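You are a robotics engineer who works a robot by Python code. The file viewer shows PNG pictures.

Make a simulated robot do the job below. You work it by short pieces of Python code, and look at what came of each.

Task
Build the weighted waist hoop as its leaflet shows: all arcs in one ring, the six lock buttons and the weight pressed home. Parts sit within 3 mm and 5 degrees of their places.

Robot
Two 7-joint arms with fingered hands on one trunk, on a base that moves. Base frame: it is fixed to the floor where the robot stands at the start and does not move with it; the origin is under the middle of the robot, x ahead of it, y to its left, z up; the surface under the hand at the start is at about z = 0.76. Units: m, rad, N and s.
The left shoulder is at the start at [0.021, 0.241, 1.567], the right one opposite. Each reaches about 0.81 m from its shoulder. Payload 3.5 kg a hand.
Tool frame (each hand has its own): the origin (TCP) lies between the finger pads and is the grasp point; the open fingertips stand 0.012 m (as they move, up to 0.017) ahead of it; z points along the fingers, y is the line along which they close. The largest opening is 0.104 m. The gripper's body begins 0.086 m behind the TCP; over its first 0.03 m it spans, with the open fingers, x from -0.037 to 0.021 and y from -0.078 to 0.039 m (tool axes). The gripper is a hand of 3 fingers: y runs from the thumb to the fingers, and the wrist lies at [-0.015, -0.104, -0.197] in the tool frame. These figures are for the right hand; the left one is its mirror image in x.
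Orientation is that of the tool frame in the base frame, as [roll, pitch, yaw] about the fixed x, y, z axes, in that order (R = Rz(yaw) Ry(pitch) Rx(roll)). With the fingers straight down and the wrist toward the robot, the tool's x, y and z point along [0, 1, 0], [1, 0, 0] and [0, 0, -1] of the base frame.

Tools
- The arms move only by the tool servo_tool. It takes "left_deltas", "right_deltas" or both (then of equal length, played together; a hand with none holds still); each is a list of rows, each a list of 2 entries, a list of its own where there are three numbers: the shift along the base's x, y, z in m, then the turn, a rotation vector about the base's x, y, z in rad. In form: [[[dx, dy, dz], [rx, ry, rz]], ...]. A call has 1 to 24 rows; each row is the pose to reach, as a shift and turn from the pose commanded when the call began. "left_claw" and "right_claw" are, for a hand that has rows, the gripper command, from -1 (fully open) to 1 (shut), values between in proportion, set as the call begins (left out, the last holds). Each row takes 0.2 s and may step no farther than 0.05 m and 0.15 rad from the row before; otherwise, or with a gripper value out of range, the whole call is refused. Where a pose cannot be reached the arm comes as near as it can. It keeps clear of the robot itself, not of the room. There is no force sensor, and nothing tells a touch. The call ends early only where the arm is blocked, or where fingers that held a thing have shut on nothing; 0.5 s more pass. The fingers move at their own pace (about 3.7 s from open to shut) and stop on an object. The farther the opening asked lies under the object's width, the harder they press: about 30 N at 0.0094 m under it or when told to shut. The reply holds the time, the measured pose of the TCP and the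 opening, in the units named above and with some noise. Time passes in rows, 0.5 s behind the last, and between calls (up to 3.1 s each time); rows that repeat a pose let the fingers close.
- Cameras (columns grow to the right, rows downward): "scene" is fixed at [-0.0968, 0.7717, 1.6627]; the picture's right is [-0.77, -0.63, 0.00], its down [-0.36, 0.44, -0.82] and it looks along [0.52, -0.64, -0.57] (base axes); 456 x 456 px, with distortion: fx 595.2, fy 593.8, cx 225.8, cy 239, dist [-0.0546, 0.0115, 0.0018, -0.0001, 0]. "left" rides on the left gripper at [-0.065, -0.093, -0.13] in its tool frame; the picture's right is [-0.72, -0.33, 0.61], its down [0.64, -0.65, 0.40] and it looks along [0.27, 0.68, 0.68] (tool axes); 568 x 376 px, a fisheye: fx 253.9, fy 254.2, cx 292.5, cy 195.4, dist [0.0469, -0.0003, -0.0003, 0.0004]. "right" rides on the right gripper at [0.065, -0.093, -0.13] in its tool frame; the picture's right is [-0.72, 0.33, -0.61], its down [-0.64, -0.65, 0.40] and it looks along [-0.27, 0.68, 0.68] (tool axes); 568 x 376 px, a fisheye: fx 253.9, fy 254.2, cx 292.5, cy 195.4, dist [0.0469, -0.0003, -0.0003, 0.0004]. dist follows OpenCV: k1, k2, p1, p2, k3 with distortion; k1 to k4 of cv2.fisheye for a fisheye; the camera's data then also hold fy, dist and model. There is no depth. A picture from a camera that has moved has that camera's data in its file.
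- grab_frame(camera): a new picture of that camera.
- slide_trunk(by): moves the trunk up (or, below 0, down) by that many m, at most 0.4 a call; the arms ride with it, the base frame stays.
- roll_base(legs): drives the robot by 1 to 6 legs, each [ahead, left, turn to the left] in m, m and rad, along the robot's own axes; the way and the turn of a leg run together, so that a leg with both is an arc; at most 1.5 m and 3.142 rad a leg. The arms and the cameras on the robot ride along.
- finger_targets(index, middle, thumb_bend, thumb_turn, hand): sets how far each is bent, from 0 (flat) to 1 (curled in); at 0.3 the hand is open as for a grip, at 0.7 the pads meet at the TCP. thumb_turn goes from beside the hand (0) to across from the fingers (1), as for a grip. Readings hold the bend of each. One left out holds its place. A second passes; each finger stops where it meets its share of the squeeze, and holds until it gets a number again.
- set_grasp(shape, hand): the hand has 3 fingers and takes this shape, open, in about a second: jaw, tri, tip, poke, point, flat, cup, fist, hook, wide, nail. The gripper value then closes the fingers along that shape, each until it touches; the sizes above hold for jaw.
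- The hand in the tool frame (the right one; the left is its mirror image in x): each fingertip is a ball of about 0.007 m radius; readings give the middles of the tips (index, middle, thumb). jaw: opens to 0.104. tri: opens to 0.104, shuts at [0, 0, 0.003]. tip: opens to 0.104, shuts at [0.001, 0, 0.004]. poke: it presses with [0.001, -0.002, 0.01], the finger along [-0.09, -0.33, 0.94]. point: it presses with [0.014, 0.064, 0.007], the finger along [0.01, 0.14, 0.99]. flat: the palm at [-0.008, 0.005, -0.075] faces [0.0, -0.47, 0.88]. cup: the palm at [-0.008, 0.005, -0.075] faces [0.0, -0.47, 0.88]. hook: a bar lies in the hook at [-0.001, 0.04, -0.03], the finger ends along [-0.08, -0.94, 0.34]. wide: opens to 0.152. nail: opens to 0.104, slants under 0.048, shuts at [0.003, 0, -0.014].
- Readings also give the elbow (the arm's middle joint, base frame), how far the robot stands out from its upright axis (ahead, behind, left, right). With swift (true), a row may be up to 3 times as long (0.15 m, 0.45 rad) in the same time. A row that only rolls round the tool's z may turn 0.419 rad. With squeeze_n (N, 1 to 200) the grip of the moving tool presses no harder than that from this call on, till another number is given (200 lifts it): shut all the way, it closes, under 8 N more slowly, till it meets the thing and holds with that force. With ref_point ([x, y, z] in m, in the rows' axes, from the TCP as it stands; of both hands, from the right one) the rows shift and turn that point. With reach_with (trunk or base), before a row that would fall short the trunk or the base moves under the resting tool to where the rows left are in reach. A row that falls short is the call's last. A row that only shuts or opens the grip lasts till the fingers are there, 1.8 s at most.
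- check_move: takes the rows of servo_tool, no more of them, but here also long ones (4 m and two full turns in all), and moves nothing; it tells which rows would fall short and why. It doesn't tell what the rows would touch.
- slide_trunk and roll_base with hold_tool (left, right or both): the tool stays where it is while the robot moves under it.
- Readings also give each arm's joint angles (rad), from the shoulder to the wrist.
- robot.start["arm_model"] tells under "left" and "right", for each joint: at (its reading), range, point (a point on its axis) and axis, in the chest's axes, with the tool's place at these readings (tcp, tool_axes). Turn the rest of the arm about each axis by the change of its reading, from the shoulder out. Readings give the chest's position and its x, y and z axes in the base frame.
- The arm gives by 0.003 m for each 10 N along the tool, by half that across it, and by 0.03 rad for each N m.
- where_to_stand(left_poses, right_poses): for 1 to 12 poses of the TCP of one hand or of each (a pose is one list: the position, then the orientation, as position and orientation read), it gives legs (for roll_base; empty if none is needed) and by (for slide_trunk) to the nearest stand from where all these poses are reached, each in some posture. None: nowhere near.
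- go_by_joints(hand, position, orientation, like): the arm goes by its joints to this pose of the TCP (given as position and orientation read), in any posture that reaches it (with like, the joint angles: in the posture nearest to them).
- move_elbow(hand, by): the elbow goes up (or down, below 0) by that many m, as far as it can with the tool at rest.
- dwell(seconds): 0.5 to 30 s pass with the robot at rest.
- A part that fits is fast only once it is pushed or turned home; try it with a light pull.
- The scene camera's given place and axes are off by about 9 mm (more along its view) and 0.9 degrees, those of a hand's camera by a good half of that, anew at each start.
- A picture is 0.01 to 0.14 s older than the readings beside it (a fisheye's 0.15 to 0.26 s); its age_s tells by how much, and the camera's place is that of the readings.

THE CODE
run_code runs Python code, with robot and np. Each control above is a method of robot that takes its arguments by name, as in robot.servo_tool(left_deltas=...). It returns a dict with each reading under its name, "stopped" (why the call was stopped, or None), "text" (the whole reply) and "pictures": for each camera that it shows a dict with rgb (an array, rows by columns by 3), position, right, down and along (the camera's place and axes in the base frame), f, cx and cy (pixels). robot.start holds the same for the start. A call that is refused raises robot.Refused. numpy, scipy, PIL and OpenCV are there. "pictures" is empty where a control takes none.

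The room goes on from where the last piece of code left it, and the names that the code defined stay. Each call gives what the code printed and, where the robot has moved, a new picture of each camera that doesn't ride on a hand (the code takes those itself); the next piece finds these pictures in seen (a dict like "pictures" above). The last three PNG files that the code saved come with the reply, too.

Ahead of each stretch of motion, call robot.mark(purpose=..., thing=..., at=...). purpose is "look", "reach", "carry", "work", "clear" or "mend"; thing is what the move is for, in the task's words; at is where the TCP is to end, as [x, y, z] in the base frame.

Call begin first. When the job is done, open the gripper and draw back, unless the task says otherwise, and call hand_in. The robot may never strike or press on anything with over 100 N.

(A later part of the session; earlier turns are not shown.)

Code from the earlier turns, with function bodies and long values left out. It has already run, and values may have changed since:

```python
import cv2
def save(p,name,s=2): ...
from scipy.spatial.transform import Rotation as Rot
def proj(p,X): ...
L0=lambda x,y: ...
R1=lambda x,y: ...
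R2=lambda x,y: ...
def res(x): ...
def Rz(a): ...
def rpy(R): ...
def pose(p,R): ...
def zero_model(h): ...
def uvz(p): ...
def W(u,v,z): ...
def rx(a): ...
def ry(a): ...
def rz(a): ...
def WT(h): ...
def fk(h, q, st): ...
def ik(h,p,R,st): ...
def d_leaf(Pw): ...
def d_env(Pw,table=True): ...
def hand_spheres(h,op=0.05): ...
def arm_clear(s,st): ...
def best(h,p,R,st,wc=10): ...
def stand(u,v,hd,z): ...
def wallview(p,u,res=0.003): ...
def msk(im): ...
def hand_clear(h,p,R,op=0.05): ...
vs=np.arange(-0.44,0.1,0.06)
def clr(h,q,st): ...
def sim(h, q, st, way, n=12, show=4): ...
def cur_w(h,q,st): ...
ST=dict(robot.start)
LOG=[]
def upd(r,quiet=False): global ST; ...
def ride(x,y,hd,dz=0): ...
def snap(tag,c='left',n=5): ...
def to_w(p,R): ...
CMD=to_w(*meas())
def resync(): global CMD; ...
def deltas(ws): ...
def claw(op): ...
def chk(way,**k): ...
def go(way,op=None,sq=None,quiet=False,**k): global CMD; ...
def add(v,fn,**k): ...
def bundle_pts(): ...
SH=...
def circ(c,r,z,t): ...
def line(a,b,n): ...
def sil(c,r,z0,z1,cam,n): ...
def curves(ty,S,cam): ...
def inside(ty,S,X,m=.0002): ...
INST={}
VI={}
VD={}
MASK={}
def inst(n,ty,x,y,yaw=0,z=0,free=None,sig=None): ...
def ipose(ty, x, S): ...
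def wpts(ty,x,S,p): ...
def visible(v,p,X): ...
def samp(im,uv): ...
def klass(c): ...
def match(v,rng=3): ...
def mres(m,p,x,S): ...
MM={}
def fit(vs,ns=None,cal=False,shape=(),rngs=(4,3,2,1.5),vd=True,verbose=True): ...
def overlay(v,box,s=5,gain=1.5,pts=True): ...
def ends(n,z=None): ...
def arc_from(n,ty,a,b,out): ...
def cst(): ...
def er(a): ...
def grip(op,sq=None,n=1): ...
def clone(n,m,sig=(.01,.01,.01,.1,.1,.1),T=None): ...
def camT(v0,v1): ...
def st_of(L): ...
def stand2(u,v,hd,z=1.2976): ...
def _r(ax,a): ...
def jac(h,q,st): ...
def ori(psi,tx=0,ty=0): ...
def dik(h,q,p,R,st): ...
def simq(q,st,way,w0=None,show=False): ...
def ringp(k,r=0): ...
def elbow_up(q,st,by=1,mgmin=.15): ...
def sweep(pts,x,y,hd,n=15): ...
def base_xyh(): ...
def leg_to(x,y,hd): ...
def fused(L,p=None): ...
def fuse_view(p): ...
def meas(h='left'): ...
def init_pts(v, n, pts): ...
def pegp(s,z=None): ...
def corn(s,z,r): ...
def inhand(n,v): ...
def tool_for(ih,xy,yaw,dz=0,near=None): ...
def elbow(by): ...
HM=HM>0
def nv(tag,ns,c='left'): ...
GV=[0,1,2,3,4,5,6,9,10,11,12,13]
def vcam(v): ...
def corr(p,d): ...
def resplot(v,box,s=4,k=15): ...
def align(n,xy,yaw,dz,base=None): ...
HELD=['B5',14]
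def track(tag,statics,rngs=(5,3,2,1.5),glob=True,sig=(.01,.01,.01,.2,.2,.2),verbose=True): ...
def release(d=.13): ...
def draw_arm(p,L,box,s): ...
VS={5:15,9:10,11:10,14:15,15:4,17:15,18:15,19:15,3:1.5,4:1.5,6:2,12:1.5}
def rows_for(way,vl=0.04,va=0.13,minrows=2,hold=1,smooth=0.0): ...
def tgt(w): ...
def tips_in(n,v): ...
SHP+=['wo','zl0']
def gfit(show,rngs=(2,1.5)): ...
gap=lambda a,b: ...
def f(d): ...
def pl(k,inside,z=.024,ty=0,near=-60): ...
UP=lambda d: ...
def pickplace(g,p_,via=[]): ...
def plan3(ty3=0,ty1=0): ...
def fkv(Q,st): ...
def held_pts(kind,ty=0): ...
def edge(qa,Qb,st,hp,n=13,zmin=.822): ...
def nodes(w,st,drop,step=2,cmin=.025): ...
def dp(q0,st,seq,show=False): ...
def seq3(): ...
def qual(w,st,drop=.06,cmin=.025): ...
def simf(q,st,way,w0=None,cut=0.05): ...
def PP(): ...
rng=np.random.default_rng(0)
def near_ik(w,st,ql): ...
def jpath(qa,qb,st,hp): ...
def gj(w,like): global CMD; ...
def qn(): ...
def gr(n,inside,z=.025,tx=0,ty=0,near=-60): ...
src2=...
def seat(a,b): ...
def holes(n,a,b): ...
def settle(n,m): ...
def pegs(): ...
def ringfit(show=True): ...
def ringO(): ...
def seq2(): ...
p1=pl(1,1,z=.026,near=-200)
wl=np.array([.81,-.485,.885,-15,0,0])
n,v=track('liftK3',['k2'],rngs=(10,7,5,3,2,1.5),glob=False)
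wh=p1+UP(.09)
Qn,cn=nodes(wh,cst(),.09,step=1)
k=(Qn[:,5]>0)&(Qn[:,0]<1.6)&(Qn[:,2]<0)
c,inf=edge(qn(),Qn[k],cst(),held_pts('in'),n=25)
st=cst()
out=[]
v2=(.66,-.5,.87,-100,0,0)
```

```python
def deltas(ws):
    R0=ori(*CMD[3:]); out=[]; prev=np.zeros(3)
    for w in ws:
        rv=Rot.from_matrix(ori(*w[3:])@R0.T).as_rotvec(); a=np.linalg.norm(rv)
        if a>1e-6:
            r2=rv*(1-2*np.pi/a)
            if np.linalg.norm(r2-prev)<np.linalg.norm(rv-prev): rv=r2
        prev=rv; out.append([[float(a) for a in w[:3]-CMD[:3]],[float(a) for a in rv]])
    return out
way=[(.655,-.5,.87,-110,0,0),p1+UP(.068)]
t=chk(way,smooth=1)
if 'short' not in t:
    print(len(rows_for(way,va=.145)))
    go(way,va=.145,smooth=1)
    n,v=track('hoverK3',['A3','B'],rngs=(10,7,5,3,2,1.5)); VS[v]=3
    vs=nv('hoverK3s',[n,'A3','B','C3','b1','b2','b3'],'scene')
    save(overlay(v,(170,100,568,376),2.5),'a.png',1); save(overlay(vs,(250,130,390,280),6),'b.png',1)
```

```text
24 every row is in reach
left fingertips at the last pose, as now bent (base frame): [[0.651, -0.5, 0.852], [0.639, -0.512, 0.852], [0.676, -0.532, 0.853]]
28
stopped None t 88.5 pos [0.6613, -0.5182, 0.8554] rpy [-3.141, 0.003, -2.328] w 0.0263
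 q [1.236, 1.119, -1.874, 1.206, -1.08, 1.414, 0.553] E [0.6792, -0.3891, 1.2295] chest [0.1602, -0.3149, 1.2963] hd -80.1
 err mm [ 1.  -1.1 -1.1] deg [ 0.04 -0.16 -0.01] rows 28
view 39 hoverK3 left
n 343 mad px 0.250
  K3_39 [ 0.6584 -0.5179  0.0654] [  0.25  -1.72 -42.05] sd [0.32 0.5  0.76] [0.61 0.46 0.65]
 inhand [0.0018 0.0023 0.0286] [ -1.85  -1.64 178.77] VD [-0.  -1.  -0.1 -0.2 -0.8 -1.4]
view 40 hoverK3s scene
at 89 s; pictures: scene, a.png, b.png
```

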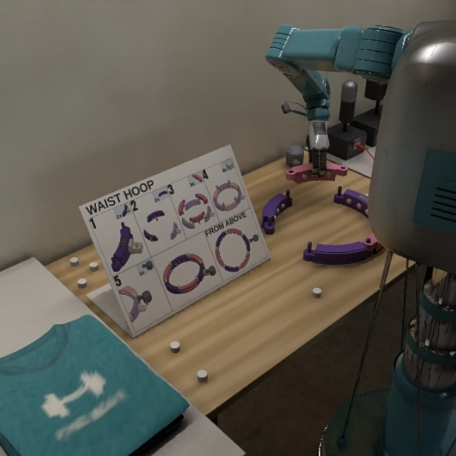

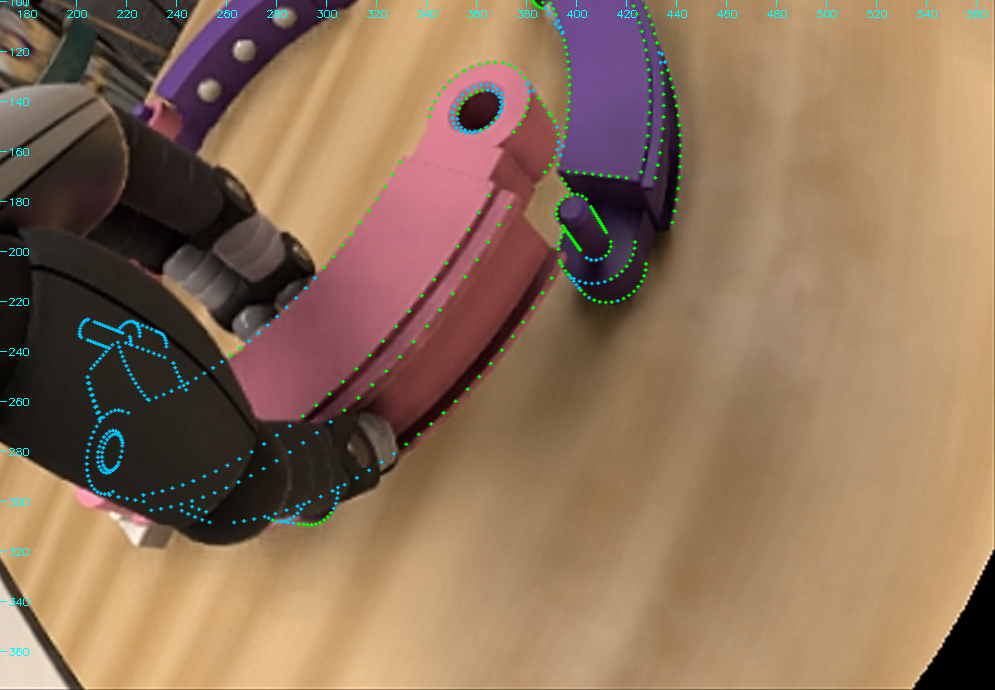

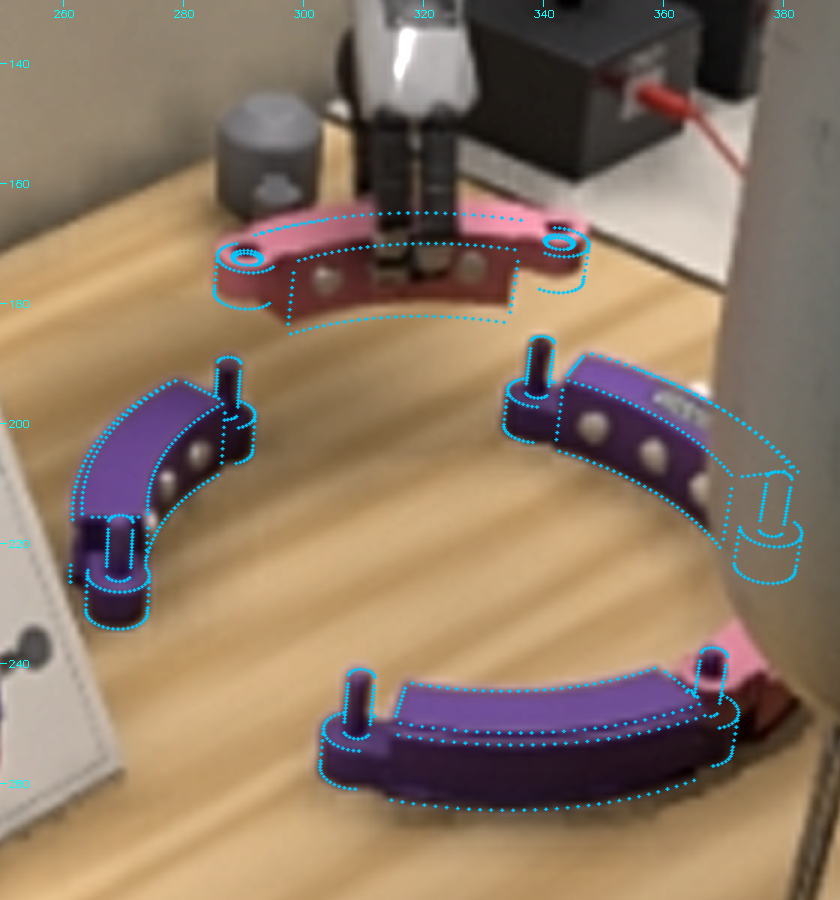

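```python
def smask(u0=368):
    m=np.zeros((456,456),bool); m[:,u0:]=True; return m
MASK[vs]=smask(); GV.remove(v); VI[v]=[n,'B','C3','-A3']
x_old=INST[n]['x'].copy()
fit([vs],ns=[n],rngs=(4,3,2,1.5))
fit([v,vs],ns=[n],rngs=(5,4,3,2,1.5,1.5)); print(VD[v]*1e3); a=inhand(n,v); print(a[0],tips_in(n,v))
save(overlay(v,(190,115,430,320),5),'a.png',1); save(overlay(vs,(275,155,360,205),10),'b.png',1)
```

```text
n 660 mad px 0.139
  K3_39 [ 0.6618 -0.5213  0.0708] [ -2.43  -3.22 -40.83] sd [3.79 7.54 4.49] [1.36 1.3  1.54]
n 1201 mad px 0.190
  K3_39 [ 0.66   -0.52    0.0696] [ -0.66  -0.87 -41.37] sd [0.25 0.27 0.33] [0.28 0.26 0.28]
[ 0.0505 -1.9402 -1.667  -4.8652 -3.4461 -2.4536]
[0.0025 0.0006 0.0259] [[-19.8671   7.2502  20.4521]
 [-18.318   -9.2088  20.2105]
 [ 21.9651   1.5961  19.9129]]
at 89 s; pictures: a.png, b.png
```

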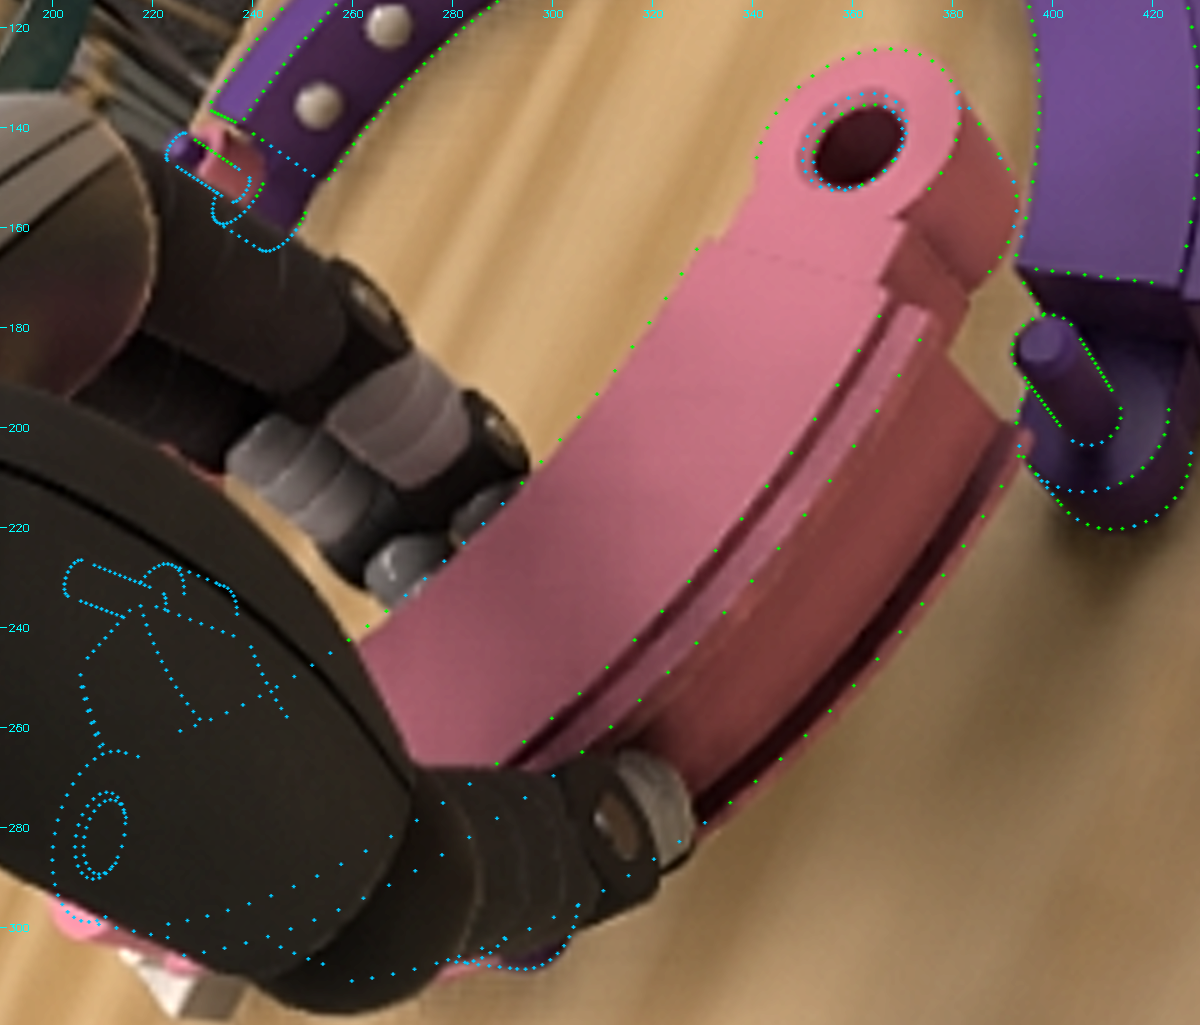

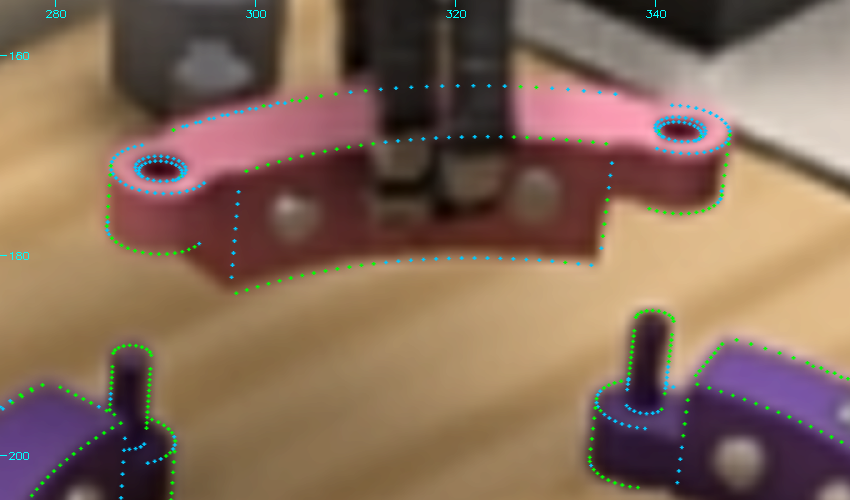

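```python
HM2=np.zeros((376,568),np.uint8)
cv2.fillPoly(HM2,[np.array([[0,195],[30,190],[50,172],[125,148],[190,130],[215,135],[262,170],[272,188],[240,215],[245,245],[255,280],[250,300],[235,296],[165,262],[163,278],[150,332],[110,362],[85,376],[0,376]])],1); HM[:]=HM2>0
src2=src2.replace("A(circ(Z2,rl,S['zl'],t));","A(circ(Z2,rl,S['zl'],t),np.where(cam[0]*np.cos(t)+cam[1]*np.sin(t)>rl+.01,2,1));").replace("t=ls(-a*.96,a*.96,30)","t=ls(-a*.97,a*.97,50)").replace("ls(-1.9,1.9,24)","ls(-1.9,1.9,36)").replace("A(line([*(ri*e),0],[*(ri*e),H],8))","A(line([*(ri*e),0],[*(ri*e),H],8)); A(line([*(ro*e),.008],[*(ro*e),.03],10))")
exec(src2[src2.index('def curves'):src2.index('INST={}')])
VI[v]=[n,'B','C3','-A3','-P5']; VI[vs]+=['-P5']
fit([v,vs],ns=[n],rngs=(6,5,4,3,2,1.5)); GV+=[v,vs]
gfit([n,'A3','B','C3'],(3,2,1.5)); print({s:round(float(SH[s])*1e3,2) for s in SHP}); print(VD[v]*1e3,tips_in(n,v)); ringfit(); holes(n,'A3','B')
save(overlay(v,(190,240,350,320),5),'a.png',1)
x2=INST[n]['x'].copy(); fit([v],ns=[n],rngs=(2,1.5),vd=False); INST[n]['x']=x2
```

```text
n 1530 mad px 0.182
  K3_39 [ 0.6601 -0.5196  0.0695] [ -0.57  -0.98 -41.35] sd [0.18 0.19 0.26] [0.21 0.18 0.18]
calL [-1.3 -2.9  9.2 -8.6 -4.2  4.1  0.7] ZT 0.7623
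  K3_39 [ 0.6596 -0.5198  0.0693] [ -0.56  -0.79 -41.26] sd [0.32 0.29 0.3 ] [0.22 0.19 0.19]
  A3 [ 0.5167 -0.5602  0.    ] [   0.      0.   -104.51] sd [0.32 0.34 0.01] [0.01 0.01 0.19]
  B [ 0.6961 -0.3709  0.    ] [ 0.    0.   16.32] sd [0.22 0.22 0.01] [0.01 0.01 0.05]
  C3 [ 0.4428 -0.3118  0.    ] [  0.     0.   135.42] sd [0.26 0.27 0.01] [0.01 0.01 0.08]
{'wi': 14.67, 'a': 61.42, 'H': 39.39, 'wl': 18.91, 'zl': 36.16, 'rg': 13.78, 'hl': 19.87, 'rp': 5.36, 'zp': 49.45, 'rh': 6.02, 'rb': 10.02, 'hb': 14.24, 'ZT': 762.33, 'hl2': 19.99, 'wo': 14.63, 'zl0': 2.99, 'hc': 1.14}
[-0.7621 -1.715  -1.4049 -4.3834 -2.6282 -0.8399] [[-19.4342   7.4672  20.4947]
 [-17.9414  -8.9945  20.2638]
 [ 22.3787   1.7375  20.0562]]
O [ 0.5519 -0.4144] a -103.47 radial [-1.3  1.2 -0.   1.2 -2.   1.5] tang [-0.6 -0.6  0.8  0.2  0.   0.2] gaps [151.8 149.5 149.4]
   off in frame of A [0.  0.  4.3 5.  5.  5. ]
 hole-peg (rad,tan,z) mm A3 [ 2.5 -2.1 39.3] B [-2.1 -4.  39.6]
n 732 mad px 0.181
  K3_39 [ 0.6591 -0.5192  0.068 ] [ -0.43  -0.99 -41.25] sd [0.17 0.16 0.28] [0.23 0.18 0.23]
at 89 s; pictures: a.png
```

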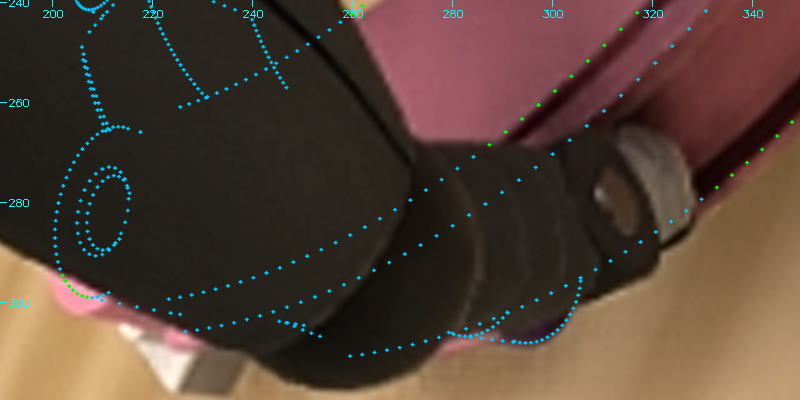

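```python
def turn_about(n,pt,deg):
    x=INST[n]['x'].copy(); x[:2]=pt[:2]+(rz(np.radians(deg))[:2,:2]@(x[:2]-pt[:2])); x[5]+=np.radians(deg); INST[n]['x']=x
for d in (0,.6,1.2,1.8):
    INST[n]['x']=x2.copy(); turn_about(n,ends(n)[1],d); print(d,proj(vcam(v),ends(n,.04)).round(1).ravel())
    fit([v,vs],ns=[n],rngs=(2,1.5,1.5)); print(proj(vcam(v),ends(n,.04)).round(1).ravel(),[(len(m['r']),np.mean(np.abs(m['r'])).round(3)) for m in MM[v]+MM[vs] if m['n']==n])
save(np.hstack([resplot(v,(190,115,430,320),4),cv2.resize(overlay(v,(190,250,290,330),8),(820*800//640,820))]),'a.png',.8)
```

```text
0 [209.3 281.6 359.9 141.8]
n 1569 mad px 0.158
  K3_39 [ 0.6596 -0.5199  0.0693] [ -0.59  -0.76 -41.22] sd [0.17 0.18 0.26] [0.2  0.18 0.17]
[209.2 281.7 359.9 141.8] [(149, np.float64(0.388)), (131, np.float64(0.305))]
0.6 [209.6 283.3 359.9 141.8]
n 1558 mad px 0.157
  K3_39 [ 0.6598 -0.52    0.0694] [ -0.63  -1.02 -41.31] sd [0.19 0.19 0.26] [0.2  0.19 0.17]
[209.4 281.7 359.9 141.9] [(146, np.float64(0.405)), (130, np.float64(0.282))]
1.2 [209.9 284.9 359.9 141.8]
n 1572 mad px 0.150
  K3_39 [ 0.6616 -0.5216  0.0699] [ -1.64  -2.15 -40.69] sd [0.16 0.17 0.24] [0.18 0.17 0.14]
[208.5 284.2 359.8 142.1] [(148, np.float64(0.262)), (141, np.float64(0.234))]
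1.8 [209.  286.7 359.5 141.2]
n 1571 mad px 0.154
  K3_39 [ 0.6617 -0.5218  0.07  ] [ -1.84  -2.03 -40.47] sd [0.16 0.17 0.25] [0.18 0.16 0.14]
[208.  284.6 359.8 142. ] [(150, np.float64(0.23)), (140, np.float64(0.296))]
at 89 s; pictures: a.png
```

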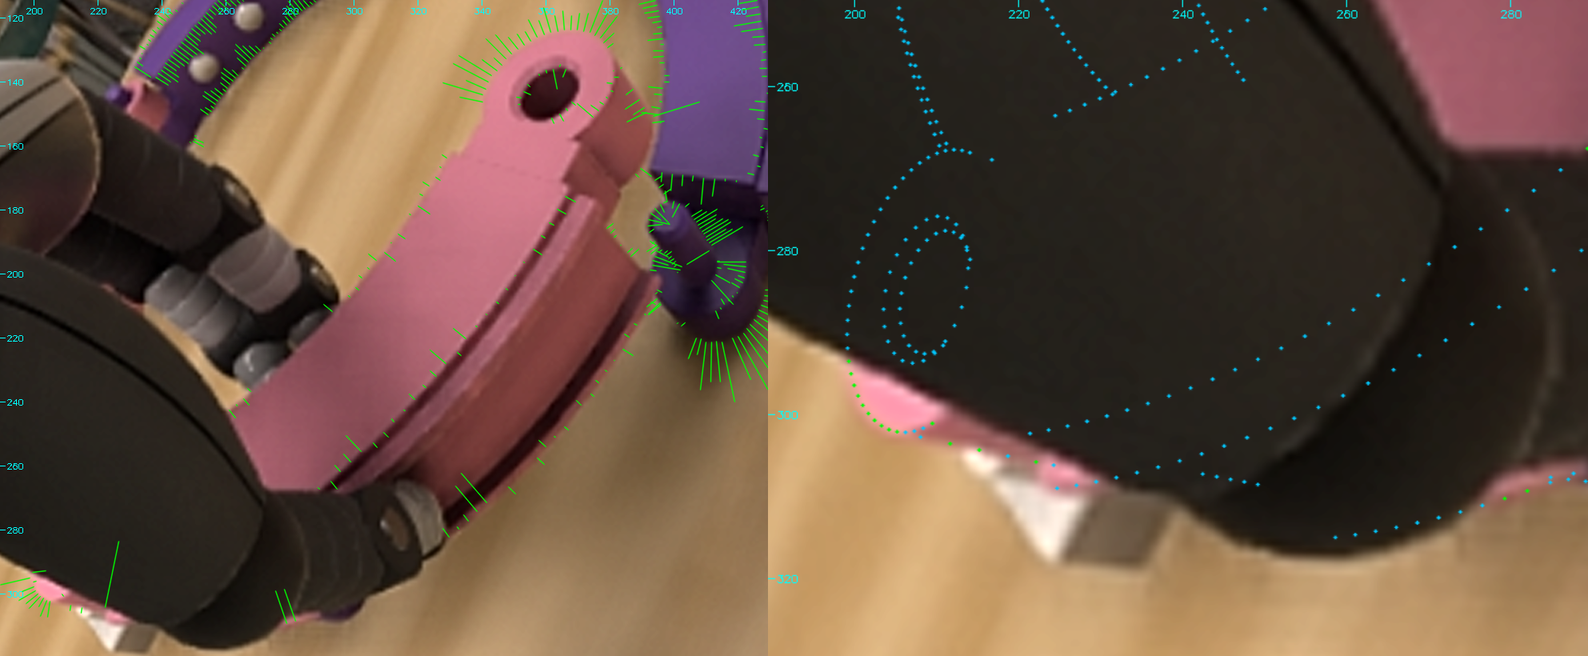

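```python
def track2(tag,sl,ss,u0=368,free=(),glob=True):
    v=nv(tag,[]); n=HELD[0].split('_')[0]+'_%d'%v; clone(HELD[0],n,T=camT(HELD[1],v),sig=(.01,.01,.01,.2,.2,.2)); VI[v]=[n]+list(sl); HELD[:]=[n,v]
    vs=nv(tag+'s',[n]+list(ss),'scene'); MASK[vs]=smask(u0); x0=INST[n]['x'].copy(); best_=[]; f0={m:INST[m]['x'].copy() for m in free}
    for d,roll,pre in [(0,0,0),(0,0,1),(1,0,0),(-1,0,0),(0,2.5,0),(0,-2.5,0)]:
        INST[n]['x']=x0+np.r_[0,0,0,np.radians(roll)*er(np.degrees(x0[5])),np.radians(d)]; VD.pop(v,None)
        for m in free: INST[m]['x']=f0[m].copy()
        if pre: fit([vs],ns=[n],rngs=(3,2),verbose=False)
        fit([v,vs],ns=[n]+list(free),rngs=(4,3,2,1.5) if pre else (3,2,1.5),verbose=False)
        sc=sum(np.exp(-(m['r']/.5)**2).sum() for m in MM[v]+MM[vs] if m['n']==n); best_.append((sc,INST[n]['x'].copy(),VD[v].copy(),{m:INST[m]['x'].copy() for m in free}))
    print([round(b[0]) for b in best_]); b=max(best_,key=lambda b:b[0]); INST[n]['x']=b[1]; VD[v]=b[2]
    for m in free: INST[m]['x']=b[3][m]
    fit([v,vs],ns=[n]+list(free),rngs=(1.5,)); a=inhand(n,v); print(' inhand',a[0],'VD',(VD[v]*1e3).round(1))
    if glob: GV.extend([v,vs])
    return n,v,vs
gfit([n,'A3','B']); holes(n,'A3','B')
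w=align(n,*seat('A3','B'),.033); print(w-CMD)
go([w],vl=.015,va=.03)
n,v,vs=track2('lowK3',['B','C3','-A3','-P5'],['A3','B','C3','-P5']); holes(n,'A3','B')
save(np.hstack([overlay(v,(190,115,440,320),3.5),cv2.resize(overlay(vs,(275,165,355,225),10),(717*4//3,717))]),'a.png',.85)
```

```text
calL [-1.2 -2.8  9.3 -8.5 -4.1  4.1  0.6] ZT 0.7621
  K3_39 [ 0.6615 -0.5217  0.0701] [ -1.83  -2.01 -40.52] sd [0.31 0.27 0.29] [0.19 0.17 0.15]
  A3 [ 0.5169 -0.5603  0.    ] [   0.      0.   -104.62] sd [0.32 0.34 0.01] [0.01 0.01 0.19]
  B [ 0.696  -0.3709  0.    ] [ 0.    0.   16.32] sd [0.22 0.22 0.01] [0.01 0.01 0.05]
 hole-peg (rad,tan,z) mm A3 [ 5.2 -2.3 39.8] B [-0.9 -4.2 39.6]
[ 0.0004  0.0031 -0.037  -2.3107 -2.7184  0.0523]
stopped None t 90.0 pos [0.6605, -0.5146, 0.8198] rpy [3.092, -0.001, -2.366] w 0.0261
 q [1.131, 0.993, -1.869, 0.995, -1.031, 1.436, 0.414] E [0.6611, -0.4118, 1.1987] chest [0.1602, -0.3148, 1.2963] hd -80.1
 err mm [-0.3 -0.3 -0.5] deg [0.14 0.08 0.13] rows 6
view 41 lowK3 left
view 42 lowK3s scene
[143, 147, 138, 149, 113, 230]
n 1355 mad px 0.153
  K3_41 [ 0.6596 -0.5181  0.0326] [  0.31   0.01 -46.06] sd [0.15 0.2  0.21] [0.2  0.16 0.19]
 inhand [ 0.0026 -0.003   0.0244] VD [-0.7 -0.3  0.3  0.5  0.2  0.6]
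 hole-peg (rad,tan,z) mm A3 [-4.9  1.   2.9] B [ 3.5 -1.1  3.5]
at 90 s; pictures: scene, a.png
```

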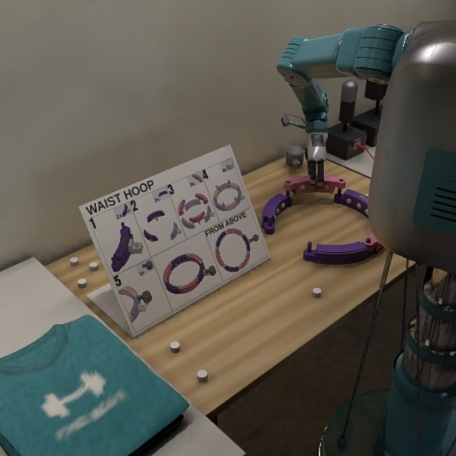

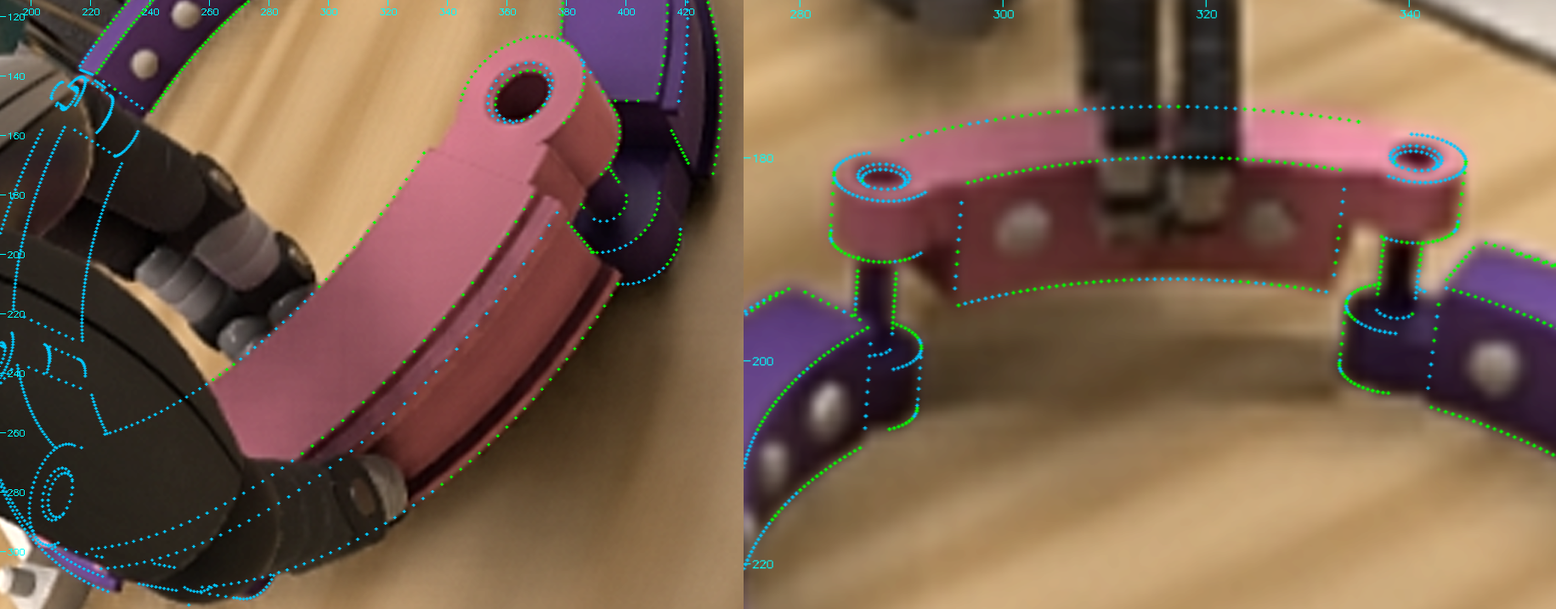

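```python
print(LOG[-2]['left_fingertips'],ST['left_fingertips'])
w=align(n,*seat('A3','B'),.0322); print(w-CMD)
go([w],vl=.004,va=.015)
print(ST['left_fingertips'])
n,v,vs=track2('lowK3b',['B','C3','-A3','-P5'],['A3','B','C3','-P5']); holes(n,'A3','B')
save(np.hstack([overlay(v,(190,115,440,320),3.5),cv2.resize(overlay(vs,(275,165,355,225),10),(717*4//3,717))]),'a.png',.7)
```

```text
[[-0.0049, 0.0209, 0.0038], [0.0115, 0.0189, 0.004], [-0.0007, -0.0213, 0.0036]] [[-0.0051, 0.0189, 0.0037], [0.0115, 0.0189, 0.004], [0.0017, -0.0218, 0.0027]]
[ 0.0011  0.0005 -0.0004  3.2273  0.2272  0.2068]
stopped None t 91.5 pos [0.6609, -0.5138, 0.8185] rpy [3.097, -0.006, -2.317] w 0.0265
 q [1.119, 1.009, -1.857, 0.991, -1.009, 1.419, 0.429] E [0.6598, -0.4074, 1.1978] chest [0.1602, -0.3149, 1.2963] hd -80.1
 err mm [ 0.6  0.3 -1.2] deg [-0.03 -0.02 -0.21] rows 7
[[-0.0057, 0.0186, 0.0047], [0.0115, 0.0189, 0.004], [-0.0008, -0.0217, 0.0034]]
view 43 lowK3b left
view 44 lowK3bs scene
[239, 236, 240, 240, 239, 132]
n 1367 mad px 0.157
  K3_43 [ 0.662  -0.5163  0.0321] [ -0.1   -0.43 -42.97] sd [0.15 0.18 0.2 ] [0.19 0.15 0.17]
 inhand [ 0.0019 -0.0027  0.0245] VD [-0.7 -0.8 -0.2  1.   0.1  0.2]
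 hole-peg (rad,tan,z) mm A3 [-0.5  2.7  2.2] B [-0.2  0.9  2.8]
at 92 s; pictures: scene, a.png
```

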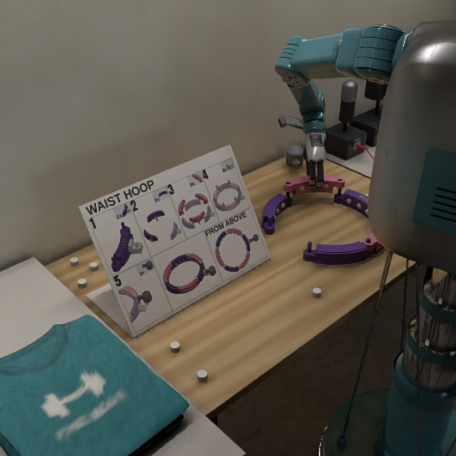

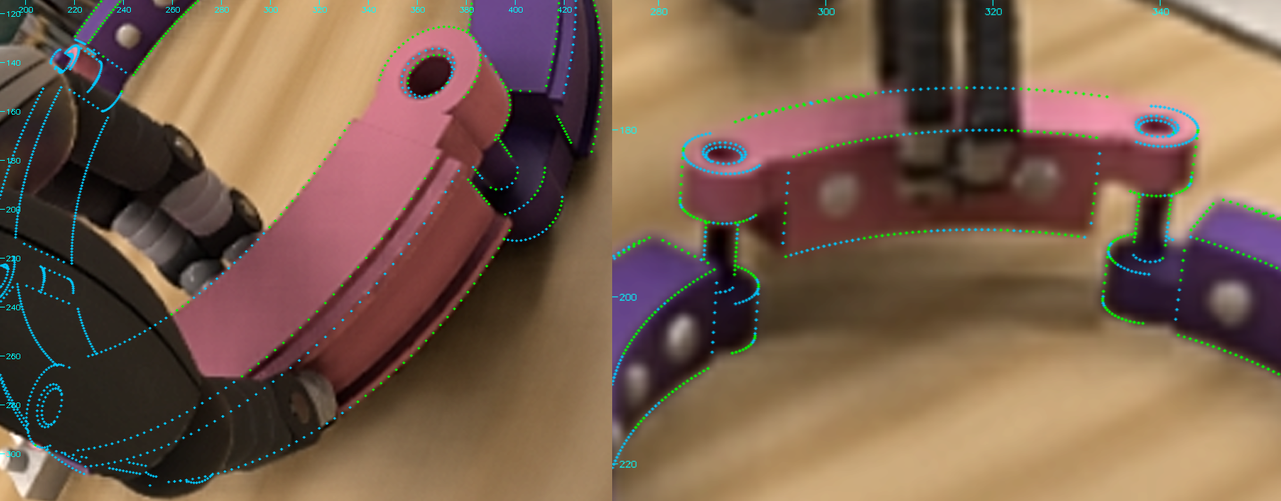

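```python
xy,yaw=seat('A3','B'); w=align(n,xy+.0003*er(yaw+90),yaw,.0318); print(w-CMD)
go([w,w+UP(-.012)],vl=.0025,va=.008)
settle('A3','A4'); settle('B','Bb')
n,v,vs=track2('inK3',['Bb','C3','-A4','-P5'],['A4','Bb','C3','-P5'],free=['A4','Bb'],glob=False); holes(n,'A4','Bb')
save(np.hstack([overlay(v,(190,115,440,320),3.5),cv2.resize(overlay(vs,(275,165,355,225),10),(717*4//3,717))]),'a.png',.7)
```

```text
[-0.0007 -0.0013 -0.0003  0.1427 -0.3803  0.2148]
stopped None t 93.4 pos [0.6617, -0.5154, 0.8061] rpy [3.093, -0.009, -2.309] w 0.0265
 q [1.086, 0.967, -1.85, 0.918, -0.99, 1.421, 0.394] E [0.6562, -0.4134, 1.1888] chest [0.1602, -0.3148, 1.2963] hd -80.1
 err mm [ 1.   0.2 -0.7] deg [-0.05 -0.09 -0.08] rows 9
view 45 inK3 left
view 46 inK3s scene
[192, 192, 191, 192, 124, 187]
n 1261 mad px 0.162
  K3_45 [ 0.6612 -0.5178  0.02  ] [ -0.1    0.04 -42.88] sd [0.25 0.26 0.26] [0.23 0.18 0.2 ]
  A4 [ 0.5165 -0.5604  0.    ] [   0.      0.   -104.49] sd [0.76 0.55 0.01] [0.01 0.01 0.69]
  Bb [ 0.6963 -0.3712  0.    ] [ 0.    0.   16.23] sd [0.19 0.27 0.01] [0.01 0.01 0.07]
 inhand [ 0.0019 -0.0027  0.0244] VD [-0.9 -0.5 -0.1  0.6 -0.9 -0.1]
 hole-peg (rad,tan,z) mm A4 [ 0.6  1.4 -9.3] Bb [-0.1 -0.5 -9.6]
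at 93 s; pictures: scene, a.png
```

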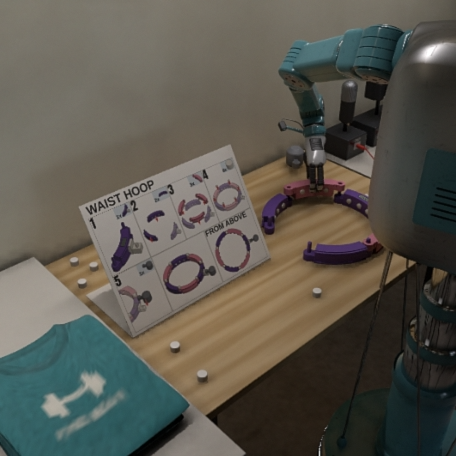

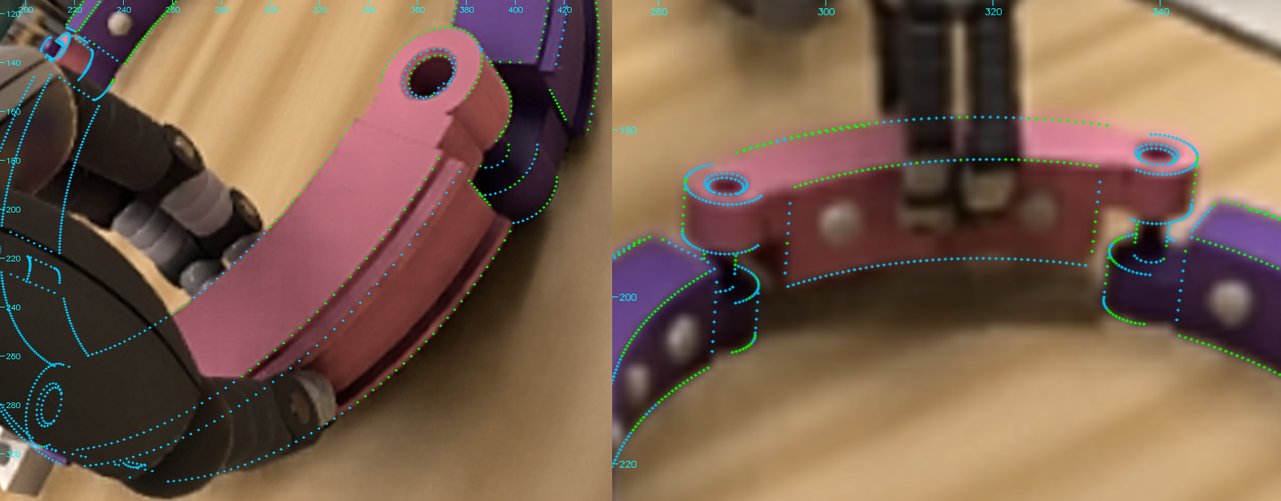

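```python
def turn_cmd(w,pt,deg):
    w=np.array(w,float); w[:2]=pt[:2]+rz(np.radians(deg))[:2,:2]@(w[:2]-pt[:2]); w[3]+=deg; return w
robot.mark(purpose='work',thing='pink arc down onto its pegs',at=[float(CMD[0]),float(CMD[1]),.786])
w=turn_cmd(CMD+UP(-.019),ends('Bb')[0],-1.2)
go([CMD+UP(-.011),w,w+UP(-.002)],vl=.004,va=.01)
n,v,vs=track2('downK3',['Bb','C3','-A4','-P5'],['A4','Bb','C3','-P5'],free=['A4','Bb'],glob=False); holes(n,'A4','Bb'); RING=['A4','Bb','C3']; ringfit()
save(np.hstack([overlay(v,(190,115,440,320),3.5),cv2.resize(overlay(vs,(275,165,355,225),10),(717*4//3,717))]),'a.png',.7)
```

```text
stopped None t 95.3 pos [0.6602, -0.5151, 0.7865] rpy [3.092, -0.009, -2.329] w 0.0268
 q [1.031, 0.899, -1.843, 0.808, -0.977, 1.417, 0.332] E [0.6421, -0.4233, 1.1715] chest [0.16, -0.3148, 1.2963] hd -80.1
 err mm [ 0.7  0.7 -0.4] deg [0.04 0.01 0.1 ] rows 9
view 47 downK3 left
view 48 downK3s scene
[196, 131, 202, 196, 192, 115]
n 1267 mad px 0.155
  K3_47 [ 0.6599 -0.5166 -0.0001] [  0.22   0.36 -42.72] sd [0.25 0.24 0.2 ] [0.17 0.15 0.15]
  A4 [ 0.5169 -0.5604  0.    ] [   0.      0.   -103.81] sd [1.37 0.61 0.01] [0.01 0.01 0.77]
  Bb [ 0.6959 -0.3714  0.    ] [ 0.    0.   15.63] sd [0.19 0.25 0.01] [0.01 0.01 0.06]
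 inhand [ 0.0016 -0.003   0.0239] VD [-0.7 -0.3  0.1  0.  -0.5 -0.3]
 hole-peg (rad,tan,z) mm A4 [ -0.5   0.3 -29.3] Bb [ -1.1   0.4 -29.5]
O [ 0.5519 -0.4146] a -103.5 radial [-0.5  0.4 -1.1  1.7 -2.   1.2] tang [-0.1 -0.1  0.3 -0.1 -0.2  0.2] gaps [149.9 149.7 150.1]
   off in frame of A [0.  0.  2.2 1.9 2.1 2.3]
at 95 s; pictures: scene, a.png
```

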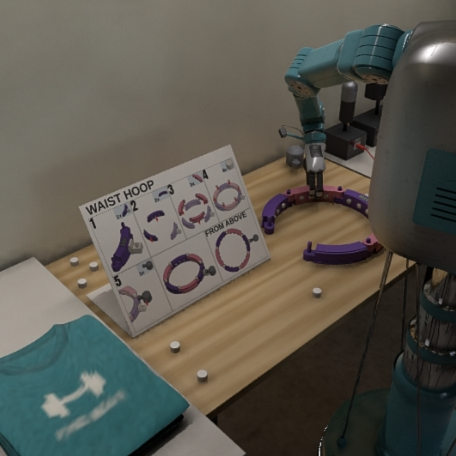

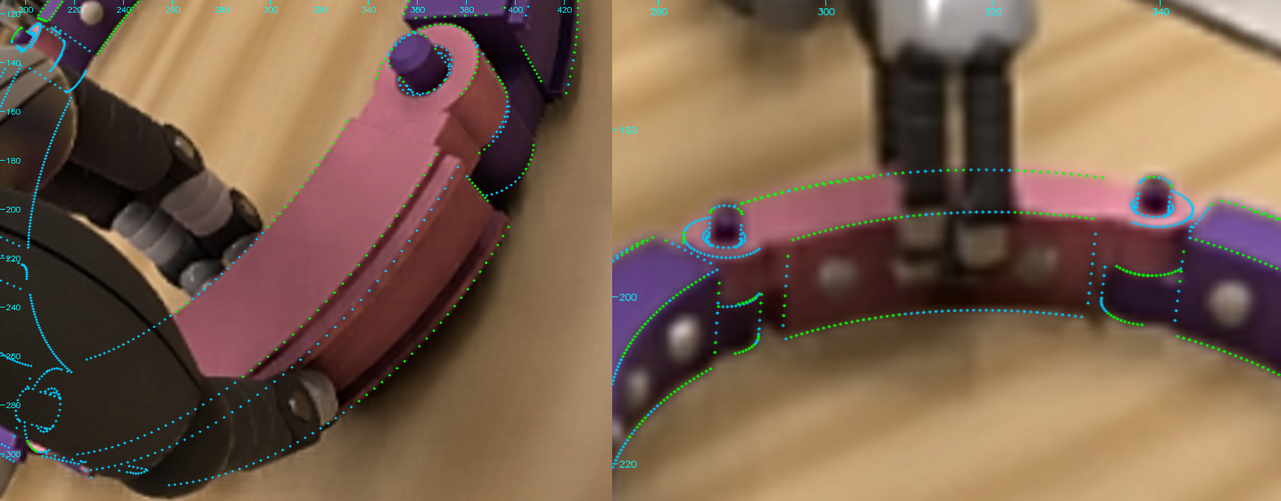

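```python
go([CMD+UP(-.0012)],minrows=1,hold=0,quiet=True)
robot.mark(purpose='clear',thing='pink arc',at=[float(CMD[0]),float(CMD[1]),.85])
grip(.056)
go([CMD+UP(.068)],vl=.035,quiet=True)
settle(n,'P1')
v=nv('upK3',['P1','Bb','C3','A4','-P5']); VS[v]=2; vs=nv('upK3s',['P1','A4','Bb','C3','-P5'],'scene'); MASK[vs]=smask(); GV+=[v,vs]
fit([v,vs],ns=['P1','A4','Bb'],rngs=(4,2,1.5)); ringfit()
st=cst(); out=[]; g2=gr('k2',1,ty=20,tx=5); p3=pl(3,1,z=.026,ty=20)
Wk2=[g2+UP(.06),g2,g2+UP(.075),(*W(.8,-.3,.87),-40,0,20),p3+UP(.07),p3,p3+UP(.06)]
for i in range(300):
    v3=np.array([rng.uniform(.66,.8),rng.uniform(-.54,-.4),.86,rng.uniform(-130,-40),0,rng.uniform(0,20)])
    r=simf(qn(),st,[v3,(*W(.86,-.25,.855),-15,5,20)]+Wk2,w0=CMD.copy(),cut=.1)
    if r[1]>0: out.append((min(r[1],.3)*5+min(r[2],.04)*60-r[3]*2,v3.round(3),np.round(r[1:4],3)))
out.sort(key=lambda o:-o[0]); print(len(out),out[:3]); way=[out[0][1],(*W(.86,-.25,.855),-15,5,20)]
simq(qn(),st,way+Wk2,w0=CMD.copy(),show=True); chk(way+Wk2[:2]);
```

```text
err mm [0.6 0.4 0.6] deg [ 0.03 -0.01  0.09] rows 1
stopped None t 97.2 pos [0.6594, -0.514, 0.7852] rpy [3.094, -0.009, -2.327] w 0.0558
 q [1.03, 0.897, -1.843, 0.806, -0.977, 1.415, 0.332] E [0.6421, -0.4197, 1.1715] chest [0.1601, -0.3148, 1.2963] hd -80.1
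 tips [[-0.0057, 0.0353, 0.0035], [0.011, 0.0352, 0.0038], [0.0, -0.0362, 0.0027]] [0.48, 0.48, 0.49, 1.0]
 err mm [ 1.7  0.8 -0.9] deg [-0.11 -0.1   0.07] rows 5
view 49 upK3 left
view 50 upK3s scene
n 1376 mad px 0.155
  P1 [ 0.6603 -0.517   0.    ] [  0.     0.   -42.84] sd [0.29 0.3  0.01] [0.01 0.01 0.11]
  A4 [ 0.5168 -0.5603  0.    ] [   0.      0.   -103.86] sd [1.35 0.61 0.01] [0.01 0.01 0.75]
  Bb [ 0.6958 -0.3714  0.    ] [ 0.    0.   15.52] sd [0.2  0.32 0.01] [0.01 0.01 0.08]
O [ 0.5518 -0.4145] a -103.51 radial [-0.5  0.4 -1.3  1.8 -2.   1.2] tang [-0.1 -0.1  0.3 -0.  -0.2  0.2] gaps [149.9 149.7 150. ]
   off in frame of A [0.  0.  2.5 2.1 2.2 2.4]
16 [(np.float64(3.330341691368277), array([  0.758,  -0.538,   0.86 , -73.331,   0.   ,  10.692]), array([0.272, 0.04 , 0.212])), (np.float64(3.2930508262617213), array([  0.664,  -0.525,   0.86 , -89.973,   0.   ,  10.044]), array([0.275, 0.039, 0.212])), (np.float64(3.2254711911483556), array([  0.798,  -0.531,   0.86 , -93.246,   0.   ,   2.661]), array([0.275, 0.039, 0.24 ]))]
[  0.76  -0.54   0.86 -73.33   0.    10.69] [ 0.89  1.56 -1.69  1.75  0.15 -0.42  1.4 ] mg 0.56 arm 0.068 hand 0.108 dq 0.16 [ 0.73 -0.16  1.27]
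[  0.82  -0.37   0.86 -15.     5.    20.  ] [ 0.84  1.64 -1.75  1.77  0.6  -0.98  1.83] mg 0.66 arm 0.112 hand 0.094 dq 0.16 [ 0.73 -0.14  1.29]
[ 0.88 -0.28  0.85 -8.22  5.   20.  ] [ 0.76  1.69 -1.86  1.54  0.67 -0.69  1.86] mg 0.70 arm 0.055 hand 0.045 dq 0.16 [ 0.72 -0.13  1.3 ]
[ 0.88 -0.28  0.79 -8.22  5.   20.  ] [ 0.7   1.49 -1.95  1.33  0.62 -0.59  2.02] mg 0.61 arm 0.040 hand 0.045 dq 0.16 [ 0.73 -0.16  1.25]
[ 0.88 -0.28  0.86 -8.22  5.   20.  ] [ 0.79  1.74 -1.86  1.58  0.68 -0.71  1.81] mg 0.63 arm 0.047 hand 0.045 dq 0.16 [ 0.72 -0.12  1.31]
[  0.75  -0.41   0.87 -40.     0.    20.  ] [ 0.83  1.67 -1.81  2.08  0.13 -1.07  1.86] mg 0.43 arm 0.060 hand 0.060 dq 0.16 [ 0.72 -0.14  1.29]
[   0.59   -0.27    0.86 -103.51    0.     20.  ] [ 0.43  1.62 -2.33  2.16 -1.34 -1.18  2.  ] mg 0.23 arm 0.095 hand 0.043 dq 0.17 [ 0.72 -0.13  1.28]
[   0.59   -0.27    0.79 -103.51    0.     20.  ] [ 0.41  1.35 -2.34  1.92 -1.21 -1.27  2.08] mg 0.22 arm 0.085 hand 0.018 dq 0.17 [ 0.72 -0.16  1.21]
[   0.59   -0.27    0.85 -103.51    0.     20.  ] [ 0.45  1.58 -2.36  2.13 -1.32 -1.19  2.01] mg 0.21 arm 0.095 hand 0.028 dq 0.17 [ 0.72 -0.13  1.27]
24 every row is in reach
left fingertips at the last pose, as now bent (base frame): [[0.911, -0.285, 0.778], [0.913, -0.269, 0.784], [0.841, -0.271, 0.787]]
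at 98 s; pictures: scene
```

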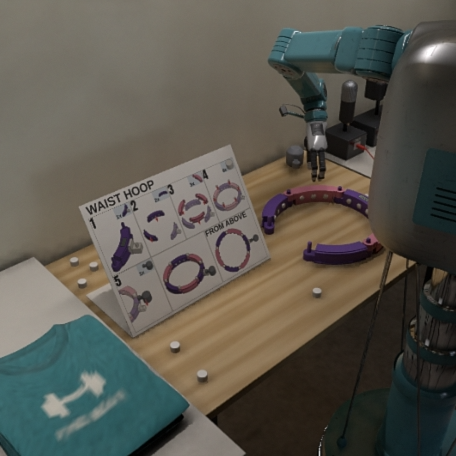

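```python
g2=gr('k2',1,ty=20,tx=3); g2[:2]-=.0012*er(g2[3]+90)
robot.mark(purpose='reach',thing='pink arc at the wall, beside the leaflet',at=[float(a) for a in g2[:3]])
go(way+[g2+UP(.05)],op=.048,va=.145,smooth=1)
print(clr('left',qn(),cst()))
v=nv('hoverK2',['k2']); GV.append(v); VS[v]=3
fit([v],ns=[],rngs=(5,3,1.5)); print(VD[v]*1e3)
simq(qn(),cst(),[g2],w0=CMD.copy(),show=True)
save(overlay(v,(100,0,568,376),1.7),'b.png',1)
```

```text
stopped None t 105.3 pos [0.8761, -0.2763, 0.8352] rpy [-3.088, -0.348, 1.423] w 0.0476
 q [0.613, 1.648, -1.778, 1.518, 0.567, -0.679, 1.986] E [0.6995, -0.2406, 1.2906] chest [0.1601, -0.3148, 1.2963] hd -80.1
 err mm [ 0.8  1.6 -1.9] deg [-0.08  0.03 -0.24] rows 31
(np.float64(0.0474746752302741), np.float64(0.04499889607775186), array([ 0.6984, -0.2388,  1.2878]))
view 51 hoverK2 left
n 205 mad px 0.237
[-0.347   0.0872 -0.8853 -0.7189  2.3937  5.4689]
[ 0.88 -0.28  0.79 -8.22  3.   20.  ] [ 0.58  1.49 -1.83  1.35  0.54 -0.63  2.09] mg 0.74 arm 0.037 hand 0.046 dq 0.09 [ 0.73 -0.16  1.25]
at 105 s; pictures: scene, b.png
```

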